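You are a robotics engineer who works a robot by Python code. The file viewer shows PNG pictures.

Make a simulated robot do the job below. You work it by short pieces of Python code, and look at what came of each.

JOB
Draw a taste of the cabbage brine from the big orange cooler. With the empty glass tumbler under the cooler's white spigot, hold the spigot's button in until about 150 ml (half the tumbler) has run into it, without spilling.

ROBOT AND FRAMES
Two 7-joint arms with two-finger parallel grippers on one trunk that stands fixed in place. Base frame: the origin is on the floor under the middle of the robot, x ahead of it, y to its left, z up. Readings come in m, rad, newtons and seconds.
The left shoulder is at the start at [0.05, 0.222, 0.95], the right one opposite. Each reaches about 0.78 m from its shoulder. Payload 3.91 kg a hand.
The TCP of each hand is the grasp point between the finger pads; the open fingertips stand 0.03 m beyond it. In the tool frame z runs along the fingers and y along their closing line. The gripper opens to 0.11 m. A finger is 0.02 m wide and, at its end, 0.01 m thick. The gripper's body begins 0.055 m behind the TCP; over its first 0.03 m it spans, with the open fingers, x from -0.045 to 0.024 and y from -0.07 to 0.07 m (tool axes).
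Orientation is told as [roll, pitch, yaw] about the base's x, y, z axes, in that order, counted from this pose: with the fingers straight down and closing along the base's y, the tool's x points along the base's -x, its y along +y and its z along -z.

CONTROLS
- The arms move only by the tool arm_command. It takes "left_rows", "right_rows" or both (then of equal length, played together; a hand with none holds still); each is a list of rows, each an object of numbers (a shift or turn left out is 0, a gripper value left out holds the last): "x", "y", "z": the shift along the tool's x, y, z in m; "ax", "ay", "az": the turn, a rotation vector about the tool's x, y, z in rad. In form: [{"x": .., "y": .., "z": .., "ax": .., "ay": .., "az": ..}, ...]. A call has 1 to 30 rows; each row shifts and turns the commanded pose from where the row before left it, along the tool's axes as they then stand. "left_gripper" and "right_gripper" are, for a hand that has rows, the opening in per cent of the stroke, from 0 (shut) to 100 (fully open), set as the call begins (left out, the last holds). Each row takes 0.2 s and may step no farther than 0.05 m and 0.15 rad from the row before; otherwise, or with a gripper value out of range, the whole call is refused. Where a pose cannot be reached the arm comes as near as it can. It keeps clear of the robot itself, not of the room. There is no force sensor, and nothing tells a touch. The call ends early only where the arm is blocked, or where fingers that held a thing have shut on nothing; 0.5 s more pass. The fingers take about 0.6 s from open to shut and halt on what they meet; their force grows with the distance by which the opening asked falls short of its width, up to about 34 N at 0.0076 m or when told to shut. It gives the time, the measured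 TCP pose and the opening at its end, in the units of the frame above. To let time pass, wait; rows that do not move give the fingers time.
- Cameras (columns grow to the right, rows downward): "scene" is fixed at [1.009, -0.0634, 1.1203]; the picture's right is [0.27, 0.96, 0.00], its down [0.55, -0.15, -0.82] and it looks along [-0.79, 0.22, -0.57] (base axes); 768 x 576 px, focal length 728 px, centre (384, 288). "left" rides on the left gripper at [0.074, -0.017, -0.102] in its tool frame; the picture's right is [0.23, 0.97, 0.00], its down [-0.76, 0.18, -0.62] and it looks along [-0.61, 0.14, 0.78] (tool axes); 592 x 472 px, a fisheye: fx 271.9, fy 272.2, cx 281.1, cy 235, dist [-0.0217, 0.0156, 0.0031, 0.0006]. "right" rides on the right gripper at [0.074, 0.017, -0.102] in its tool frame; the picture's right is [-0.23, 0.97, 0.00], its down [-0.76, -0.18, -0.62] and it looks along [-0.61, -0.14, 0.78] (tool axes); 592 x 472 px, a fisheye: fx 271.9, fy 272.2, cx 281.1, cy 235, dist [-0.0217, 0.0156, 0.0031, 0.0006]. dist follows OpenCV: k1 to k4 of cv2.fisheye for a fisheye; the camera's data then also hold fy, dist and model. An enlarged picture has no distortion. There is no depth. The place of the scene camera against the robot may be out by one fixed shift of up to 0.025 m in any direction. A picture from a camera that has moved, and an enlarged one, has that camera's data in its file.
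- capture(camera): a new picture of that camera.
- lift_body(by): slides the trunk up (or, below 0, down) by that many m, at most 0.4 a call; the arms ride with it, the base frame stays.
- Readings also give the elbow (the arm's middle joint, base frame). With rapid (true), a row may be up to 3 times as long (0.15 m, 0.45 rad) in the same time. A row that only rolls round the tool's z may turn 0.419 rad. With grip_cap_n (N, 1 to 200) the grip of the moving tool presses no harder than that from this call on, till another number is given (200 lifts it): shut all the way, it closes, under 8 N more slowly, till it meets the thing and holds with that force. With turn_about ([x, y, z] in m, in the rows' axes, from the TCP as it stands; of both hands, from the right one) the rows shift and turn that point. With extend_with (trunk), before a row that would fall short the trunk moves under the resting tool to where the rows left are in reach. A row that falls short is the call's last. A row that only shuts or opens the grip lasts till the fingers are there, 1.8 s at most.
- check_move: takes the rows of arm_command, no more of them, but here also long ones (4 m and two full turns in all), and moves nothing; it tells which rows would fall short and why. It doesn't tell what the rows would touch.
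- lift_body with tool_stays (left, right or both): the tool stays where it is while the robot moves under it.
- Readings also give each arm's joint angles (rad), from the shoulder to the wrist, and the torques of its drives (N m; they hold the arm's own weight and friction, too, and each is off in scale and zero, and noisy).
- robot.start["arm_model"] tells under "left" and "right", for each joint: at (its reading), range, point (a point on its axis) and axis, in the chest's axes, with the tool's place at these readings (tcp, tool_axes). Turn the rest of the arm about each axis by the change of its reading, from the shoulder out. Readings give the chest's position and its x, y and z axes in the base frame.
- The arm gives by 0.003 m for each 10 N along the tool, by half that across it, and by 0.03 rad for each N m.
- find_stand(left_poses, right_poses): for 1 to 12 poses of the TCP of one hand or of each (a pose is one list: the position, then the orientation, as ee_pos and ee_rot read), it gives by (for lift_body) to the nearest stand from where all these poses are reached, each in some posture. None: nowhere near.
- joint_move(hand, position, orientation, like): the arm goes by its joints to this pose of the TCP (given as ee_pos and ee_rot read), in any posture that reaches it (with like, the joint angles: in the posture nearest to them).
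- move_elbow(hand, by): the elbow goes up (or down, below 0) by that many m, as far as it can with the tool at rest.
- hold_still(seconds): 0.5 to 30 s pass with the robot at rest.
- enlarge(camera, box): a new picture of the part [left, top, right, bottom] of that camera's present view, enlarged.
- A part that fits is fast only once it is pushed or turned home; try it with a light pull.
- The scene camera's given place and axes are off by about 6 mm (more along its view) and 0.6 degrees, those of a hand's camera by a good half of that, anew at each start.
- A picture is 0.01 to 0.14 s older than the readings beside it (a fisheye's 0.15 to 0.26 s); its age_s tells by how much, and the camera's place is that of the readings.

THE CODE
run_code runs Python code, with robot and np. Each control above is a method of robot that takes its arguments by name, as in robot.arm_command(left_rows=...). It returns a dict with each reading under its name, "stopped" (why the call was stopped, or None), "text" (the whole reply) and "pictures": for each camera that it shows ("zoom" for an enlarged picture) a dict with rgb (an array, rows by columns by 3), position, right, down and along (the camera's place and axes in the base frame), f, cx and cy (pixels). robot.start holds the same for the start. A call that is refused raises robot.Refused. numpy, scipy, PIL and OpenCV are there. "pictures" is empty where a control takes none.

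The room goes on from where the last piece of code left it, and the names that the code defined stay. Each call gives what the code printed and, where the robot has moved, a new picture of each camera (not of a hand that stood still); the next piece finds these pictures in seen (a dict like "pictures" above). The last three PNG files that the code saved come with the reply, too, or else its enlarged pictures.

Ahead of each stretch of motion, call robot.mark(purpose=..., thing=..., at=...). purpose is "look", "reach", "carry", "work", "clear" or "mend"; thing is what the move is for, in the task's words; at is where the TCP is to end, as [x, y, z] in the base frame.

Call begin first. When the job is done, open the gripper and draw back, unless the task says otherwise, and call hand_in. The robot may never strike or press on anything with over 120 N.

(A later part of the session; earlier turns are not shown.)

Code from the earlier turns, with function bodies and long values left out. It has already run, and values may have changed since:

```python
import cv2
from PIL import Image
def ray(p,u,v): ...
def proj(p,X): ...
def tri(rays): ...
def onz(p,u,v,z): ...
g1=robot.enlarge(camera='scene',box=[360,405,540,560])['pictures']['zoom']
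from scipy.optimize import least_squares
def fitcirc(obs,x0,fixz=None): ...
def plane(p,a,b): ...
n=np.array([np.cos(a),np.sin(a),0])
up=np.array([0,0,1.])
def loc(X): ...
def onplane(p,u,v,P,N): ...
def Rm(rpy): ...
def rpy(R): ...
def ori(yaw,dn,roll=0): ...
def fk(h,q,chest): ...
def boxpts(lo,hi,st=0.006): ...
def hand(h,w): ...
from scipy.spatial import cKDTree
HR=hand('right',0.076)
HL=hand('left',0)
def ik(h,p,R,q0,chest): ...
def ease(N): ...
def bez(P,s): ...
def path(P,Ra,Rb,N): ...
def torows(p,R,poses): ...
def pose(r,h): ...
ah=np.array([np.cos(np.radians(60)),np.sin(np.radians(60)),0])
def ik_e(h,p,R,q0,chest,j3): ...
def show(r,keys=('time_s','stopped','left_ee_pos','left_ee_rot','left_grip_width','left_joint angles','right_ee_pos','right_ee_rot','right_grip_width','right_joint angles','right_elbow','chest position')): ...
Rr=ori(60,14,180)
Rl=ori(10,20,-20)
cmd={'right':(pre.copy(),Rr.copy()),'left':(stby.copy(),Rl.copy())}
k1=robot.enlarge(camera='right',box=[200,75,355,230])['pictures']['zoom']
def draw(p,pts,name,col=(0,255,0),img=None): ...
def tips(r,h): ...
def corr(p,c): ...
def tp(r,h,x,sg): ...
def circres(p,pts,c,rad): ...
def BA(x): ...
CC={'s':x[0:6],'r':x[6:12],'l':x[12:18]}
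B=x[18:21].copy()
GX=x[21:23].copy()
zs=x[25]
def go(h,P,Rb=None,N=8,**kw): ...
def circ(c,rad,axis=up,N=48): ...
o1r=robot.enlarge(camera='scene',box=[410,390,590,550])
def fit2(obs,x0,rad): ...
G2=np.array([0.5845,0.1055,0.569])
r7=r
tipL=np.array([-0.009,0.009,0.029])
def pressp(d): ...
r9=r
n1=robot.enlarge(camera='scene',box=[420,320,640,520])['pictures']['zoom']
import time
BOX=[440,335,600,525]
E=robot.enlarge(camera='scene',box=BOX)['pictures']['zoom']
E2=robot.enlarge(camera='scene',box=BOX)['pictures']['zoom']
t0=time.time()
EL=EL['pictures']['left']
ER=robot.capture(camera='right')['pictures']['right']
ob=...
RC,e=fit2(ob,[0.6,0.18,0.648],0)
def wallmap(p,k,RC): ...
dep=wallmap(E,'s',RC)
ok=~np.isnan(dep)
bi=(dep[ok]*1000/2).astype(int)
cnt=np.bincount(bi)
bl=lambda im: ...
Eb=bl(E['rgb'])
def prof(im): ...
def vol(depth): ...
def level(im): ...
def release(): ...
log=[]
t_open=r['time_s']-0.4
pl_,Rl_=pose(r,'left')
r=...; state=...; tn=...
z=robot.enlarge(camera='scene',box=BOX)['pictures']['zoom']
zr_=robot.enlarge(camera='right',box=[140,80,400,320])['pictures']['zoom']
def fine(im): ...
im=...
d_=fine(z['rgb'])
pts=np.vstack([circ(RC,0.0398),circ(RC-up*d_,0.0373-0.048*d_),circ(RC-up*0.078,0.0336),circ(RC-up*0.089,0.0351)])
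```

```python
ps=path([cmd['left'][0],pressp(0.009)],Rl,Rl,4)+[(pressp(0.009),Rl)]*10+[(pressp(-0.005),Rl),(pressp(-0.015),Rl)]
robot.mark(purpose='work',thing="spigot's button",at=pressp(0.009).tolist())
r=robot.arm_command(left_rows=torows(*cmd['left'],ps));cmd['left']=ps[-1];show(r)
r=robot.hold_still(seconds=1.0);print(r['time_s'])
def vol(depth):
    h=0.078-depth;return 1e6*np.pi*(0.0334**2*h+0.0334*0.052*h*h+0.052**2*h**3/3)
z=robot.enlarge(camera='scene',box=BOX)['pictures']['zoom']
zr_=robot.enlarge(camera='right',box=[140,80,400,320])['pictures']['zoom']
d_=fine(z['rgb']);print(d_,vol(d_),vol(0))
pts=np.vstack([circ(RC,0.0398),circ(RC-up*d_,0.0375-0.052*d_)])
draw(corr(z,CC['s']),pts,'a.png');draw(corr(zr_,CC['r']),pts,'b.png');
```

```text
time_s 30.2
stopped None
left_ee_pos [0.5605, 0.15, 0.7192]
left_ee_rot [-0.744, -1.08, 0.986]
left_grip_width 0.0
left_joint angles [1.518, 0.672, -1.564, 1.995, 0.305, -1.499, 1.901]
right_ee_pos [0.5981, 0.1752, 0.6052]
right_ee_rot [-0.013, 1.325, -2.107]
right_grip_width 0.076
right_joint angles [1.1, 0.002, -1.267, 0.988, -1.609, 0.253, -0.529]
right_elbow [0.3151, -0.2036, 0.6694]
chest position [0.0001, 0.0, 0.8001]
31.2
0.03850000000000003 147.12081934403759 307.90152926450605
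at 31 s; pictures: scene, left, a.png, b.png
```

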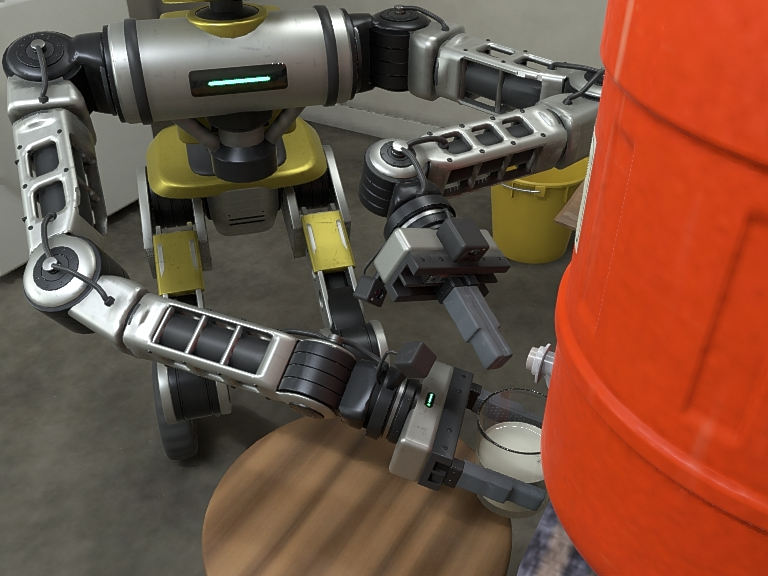

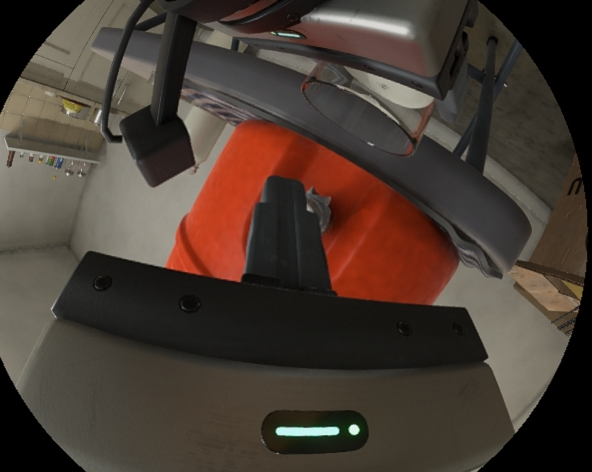

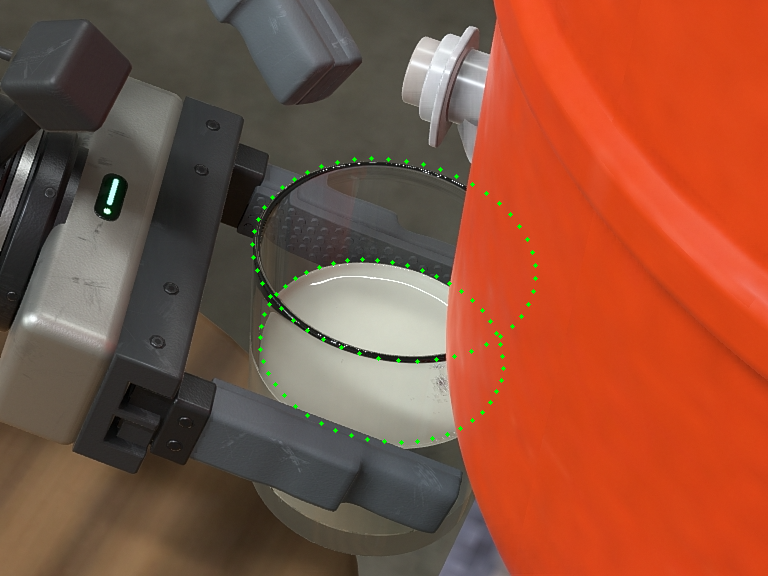

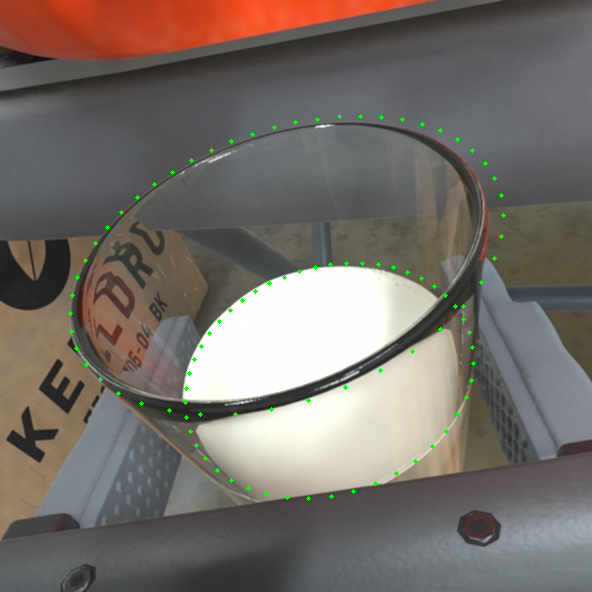

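```python
N=13
put=G2+[0,0,-0.0007];Lb=np.array([0.485,0.16,0.765])
pr=path([cmd['right'][0],np.r_[put[:2],0.603],put],Rr,Rr,N);pl=path([cmd['left'][0],Lb],Rl,Rl,N)
gap=min(cKDTree(HR@b1.T+a1).query(HL@b2.T+a2)[0].min() for (a1,b1),(a2,b2) in zip(pr,pl));print(gap,r7['right_ee_pos'])
assert gap>0.008
robot.mark(purpose='carry',thing='glass tumbler',at=put.tolist())
r=robot.arm_command(right_rows=torows(*cmd['right'],pr),left_rows=torows(*cmd['left'],pl));show(r);print(r['right_joint torques'])
cmd['right']=pr[-1];cmd['left']=pl[-1]
p1=robot.enlarge(camera='scene',box=[360,405,540,560])['pictures']['zoom']
```

```text
0.014051137627344596 [0.5875, 0.1054, 0.5694]
time_s 34.1
stopped None
left_ee_pos [0.4854, 0.1597, 0.764]
left_ee_rot [-0.75, -1.081, 0.986]
left_grip_width 0.0
left_joint angles [1.63, 0.771, -1.506, 2.293, 0.452, -1.71, 1.916]
right_ee_pos [0.5855, 0.1063, 0.5681]
right_ee_rot [-0.021, 1.326, -2.112]
right_grip_width 0.076
right_joint angles [0.976, 0.209, -1.222, 1.183, -1.513, 0.258, -0.688]
right_elbow [0.2973, -0.2644, 0.6381]
chest position [0.0001, -0.0001, 0.7992]
[14.95, -2.14, 4.89, 4.45, 0.12, -1.17, -0.19]
at 34 s; pictures: scene, right, left, 074_zoom.png
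```

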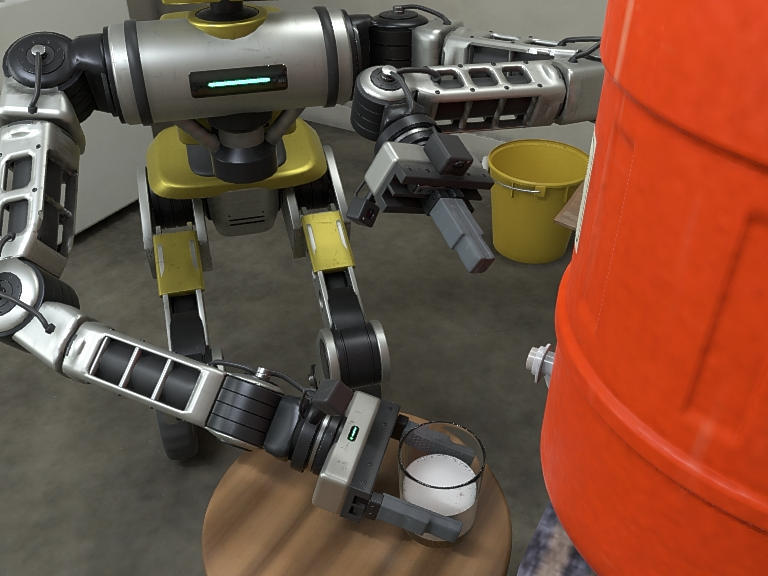

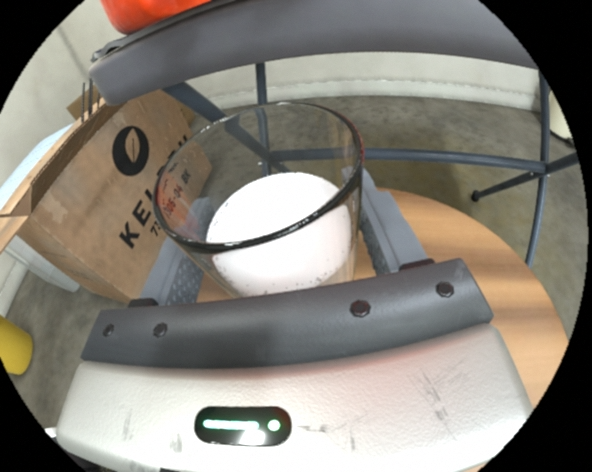

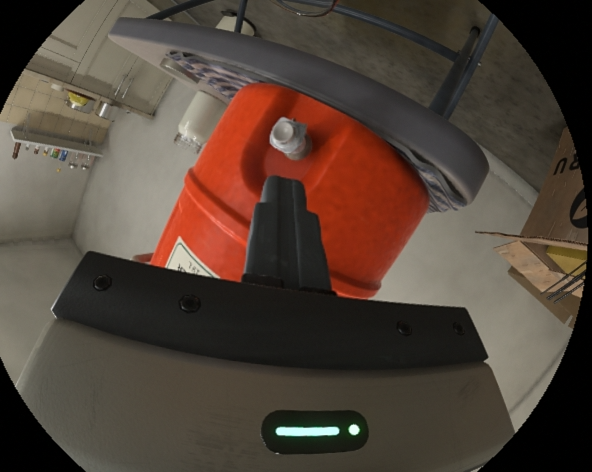

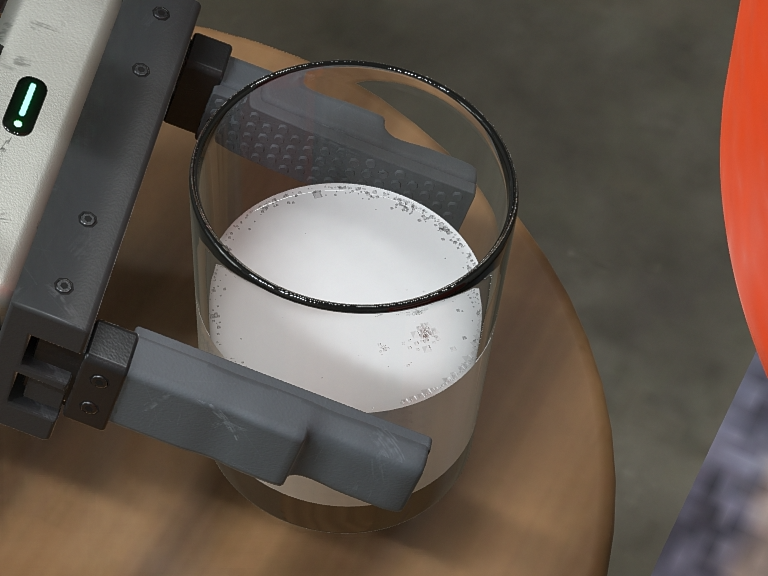

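```python
back=put-ah*0.125+[0,0,0.045]
robot.mark(purpose='clear',thing='glass tumbler',at=back.tolist())
r=go('right',[put-[0,0,0.001]],N=1)
r=robot.arm_command(right_rows=[{}],right_gripper=100);print(r['right_grip_width'],r['stopped'])
assert r['right_grip_width']>0.1
N=9
pr=path([cmd['right'][0],put-ah*0.07+[0,0,0.005],back],Rr,Rr,N)
r=robot.arm_command(right_rows=torows(*cmd['right'],pr),left_rows=[{}]*N,left_gripper=100);cmd['right']=pr[-1];show(r)
f1=robot.enlarge(camera='scene',box=[360,405,540,560])['pictures']['zoom']
f2=robot.enlarge(camera='right',box=[200,75,355,230])['pictures']['zoom']
f3=robot.enlarge(camera='scene',box=[490,310,610,410])['pictures']['zoom']
```

```text
right t 34.5 stopped None err [0.0011 0.0008 0.0008] rot [0.0011 0.0067 0.0006]
0.11 None
time_s 37.1
stopped None
left_ee_pos [0.4853, 0.1596, 0.7638]
left_ee_rot [-0.75, -1.08, 0.987]
left_grip_width 0.1099
left_joint angles [1.628, 0.771, -1.506, 2.293, 0.449, -1.71, 1.916]
right_ee_pos [0.5233, -0.0029, 0.6127]
right_ee_rot [0.007, 1.327, -2.09]
right_grip_width 0.11
right_joint angles [0.963, 0.667, -1.234, 1.731, -1.798, 0.264, -0.251]
right_elbow [0.2529, -0.3924, 0.6666]
chest position [-0.0, -0.0001, 0.7996]
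at 37 s; pictures: scene, right, left, 079_zoom.png, 080_zoom.png, 081_zoom.png
```

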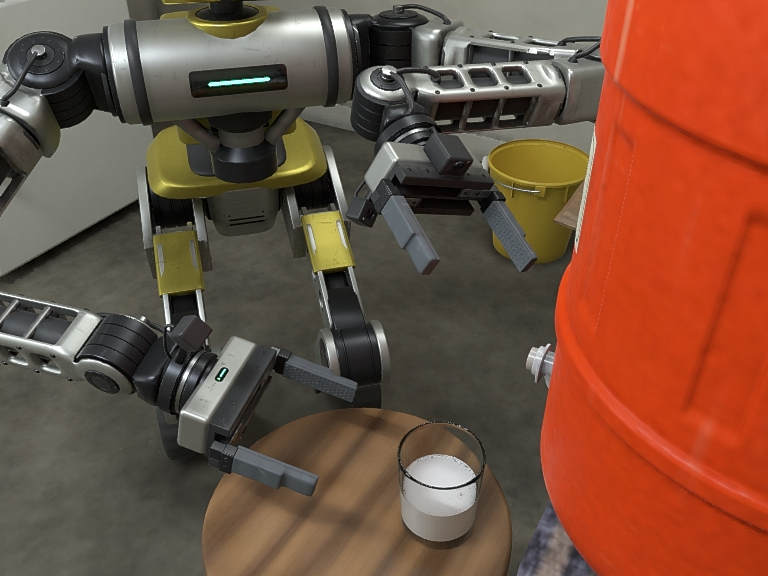

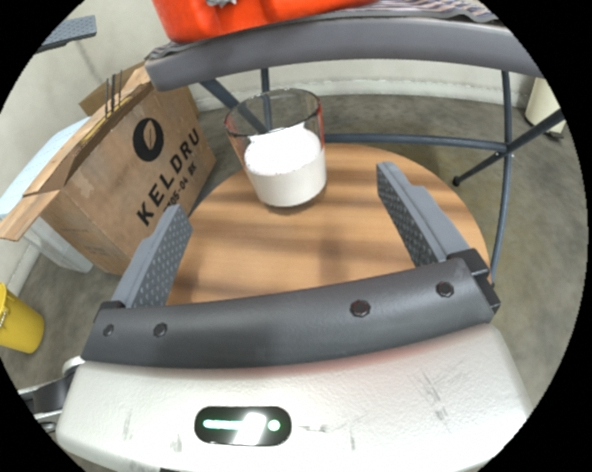

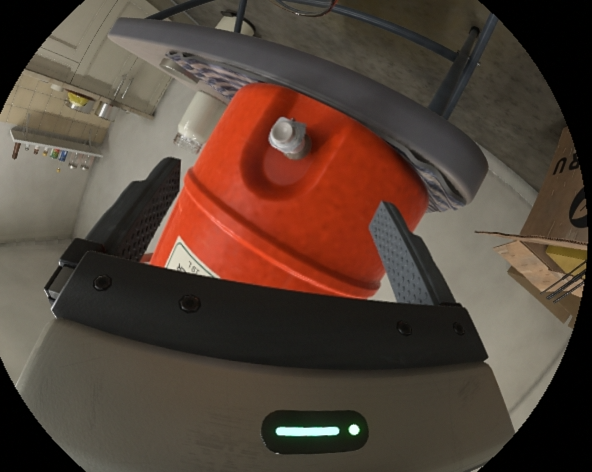

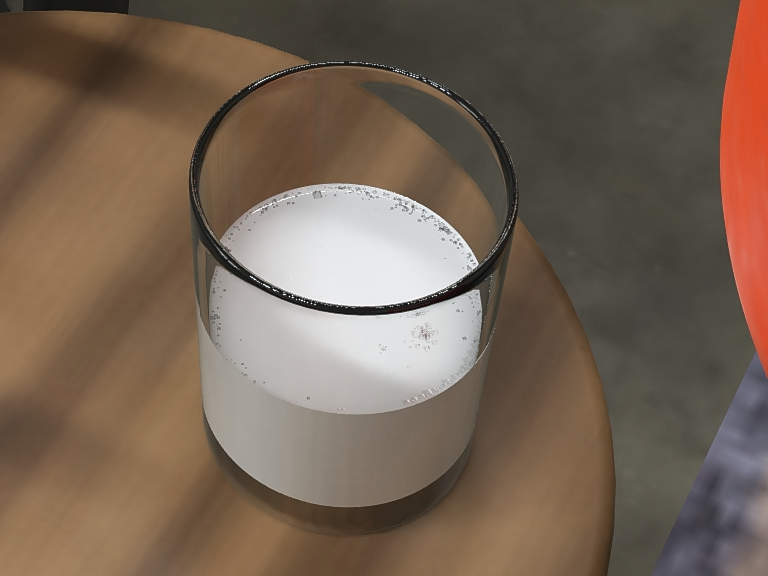

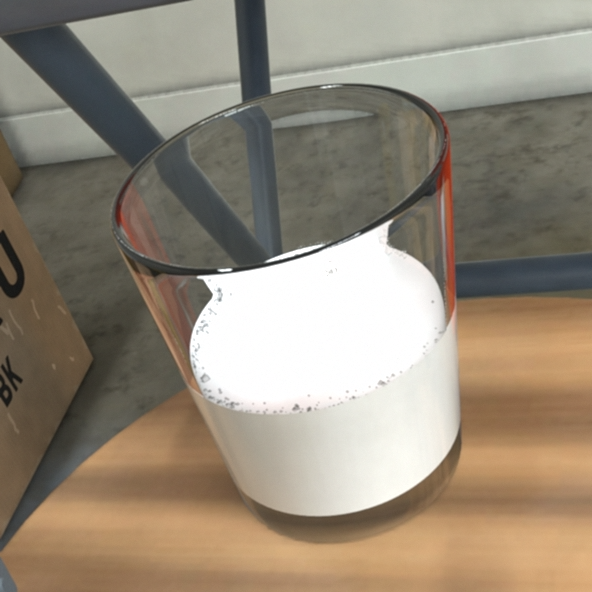

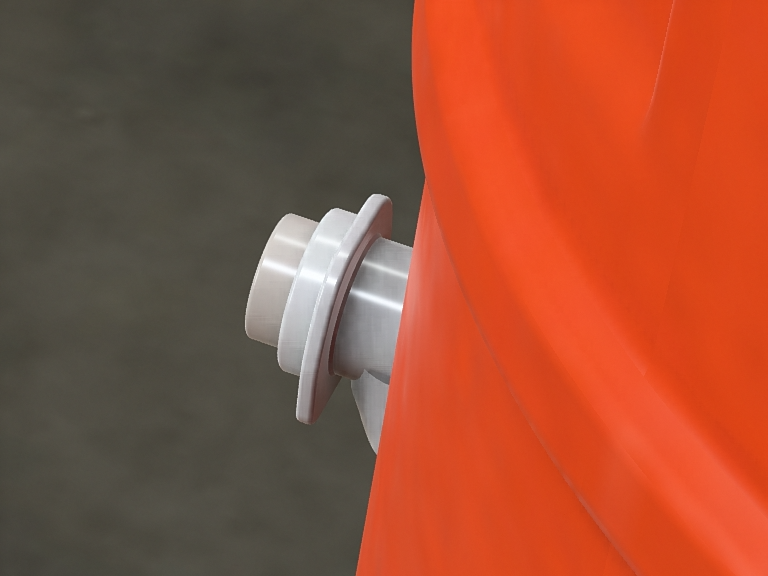

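```python
qs,qr=corr(f1,CC['s']),corr(f2,CC['r'])
ob=[('s',f1,[(189,190),(206,124),(272,76),(346,61),(431,78),(496,132),(519,202),(496,265),(431,305),(361,316),(291,304),(221,263)],0,0.0398),
('r',f2,[(111,222),(135,170),(190,125),(260,97),(350,84),(415,96),(450,140),(420,200),(340,243),(260,268),(190,276),(135,260)],0,0.0398)]
C,e=fit2(ob,[0.587,0.108,0.609],0);print(C,e)
def zfit(q,pts,off):
    s_=least_squares(lambda y: circres(q,pts,np.r_[C[:2],y[0]],0.0398-off-0.052*(C[2]-y[0])),[0.56],x_scale=0.001);return round(float(s_.x[0]),4)
for nm,q,D in [('scene',qs,dict(rimfar=([(346,65)],0.0012),rimnear=([(361,311)],0.0012),far=([(335,183),(280,194),(400,196)],0.0023),near=([(350,414),(280,402),(430,399)],0),floor=([(350,507),(280,495),(420,490)],0),base=([(345,535)],0))),
 ('right',qr,dict(rimfar=([(280,93)],0.0012),rimnear=([(290,256)],0.0012),far=([(300,248),(275,256)],0.0023),near=([(280,414),(340,403)],0),floor=([(320,516),(370,508)],0),base=([(330,543)],0)))]:
    print(nm,{k:zfit(q,*v) for k,v in D.items()})
g=f1['rgb'].astype(float).mean(-1);print(g[195,184:206].round(0),g[195,502:524].round(0))
```

```text
[0.5883 0.1081 0.6118] [ 0.0001  0.0001  0.0007  0.0005  0.0004  0.0013  0.0006 -0.0007 -0.0004
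 -0.0004 -0.0005 -0.0009 -0.0015 -0.0009 -0.0012 -0.0007 -0.0002  0.0002
  0.0006 -0.0001  0.0009  0.0005 -0.0006 -0.0011]
scene {'rimfar': 0.6109, 'rimnear': 0.523, 'far': 0.5708, 'near': 0.5727, 'floor': 0.5344, 'base': 0.5224}
right {'rimfar': 0.6127, 'rimnear': 0.5697, 'far': 0.5718, 'near': 0.572, 'floor': 0.5321, 'base': 0.5193}
[ 98.  99.  98.  99. 104.  77.  29.  35.  44. 127.  80.  25.  69.  34.
  50.  75.  91.  90.  90.  94.  91.  90.] [ 76.  78.  76.  76.  82.  49.  50.  40.  37.  37.  42.  25.  21.  36.
 106.  51.  45.  69.  66.  67.  67.  66.]
at 37 s; pictures: none, as the robot has not moved
```

Request:
hand_in()

```text
Handed in.
```

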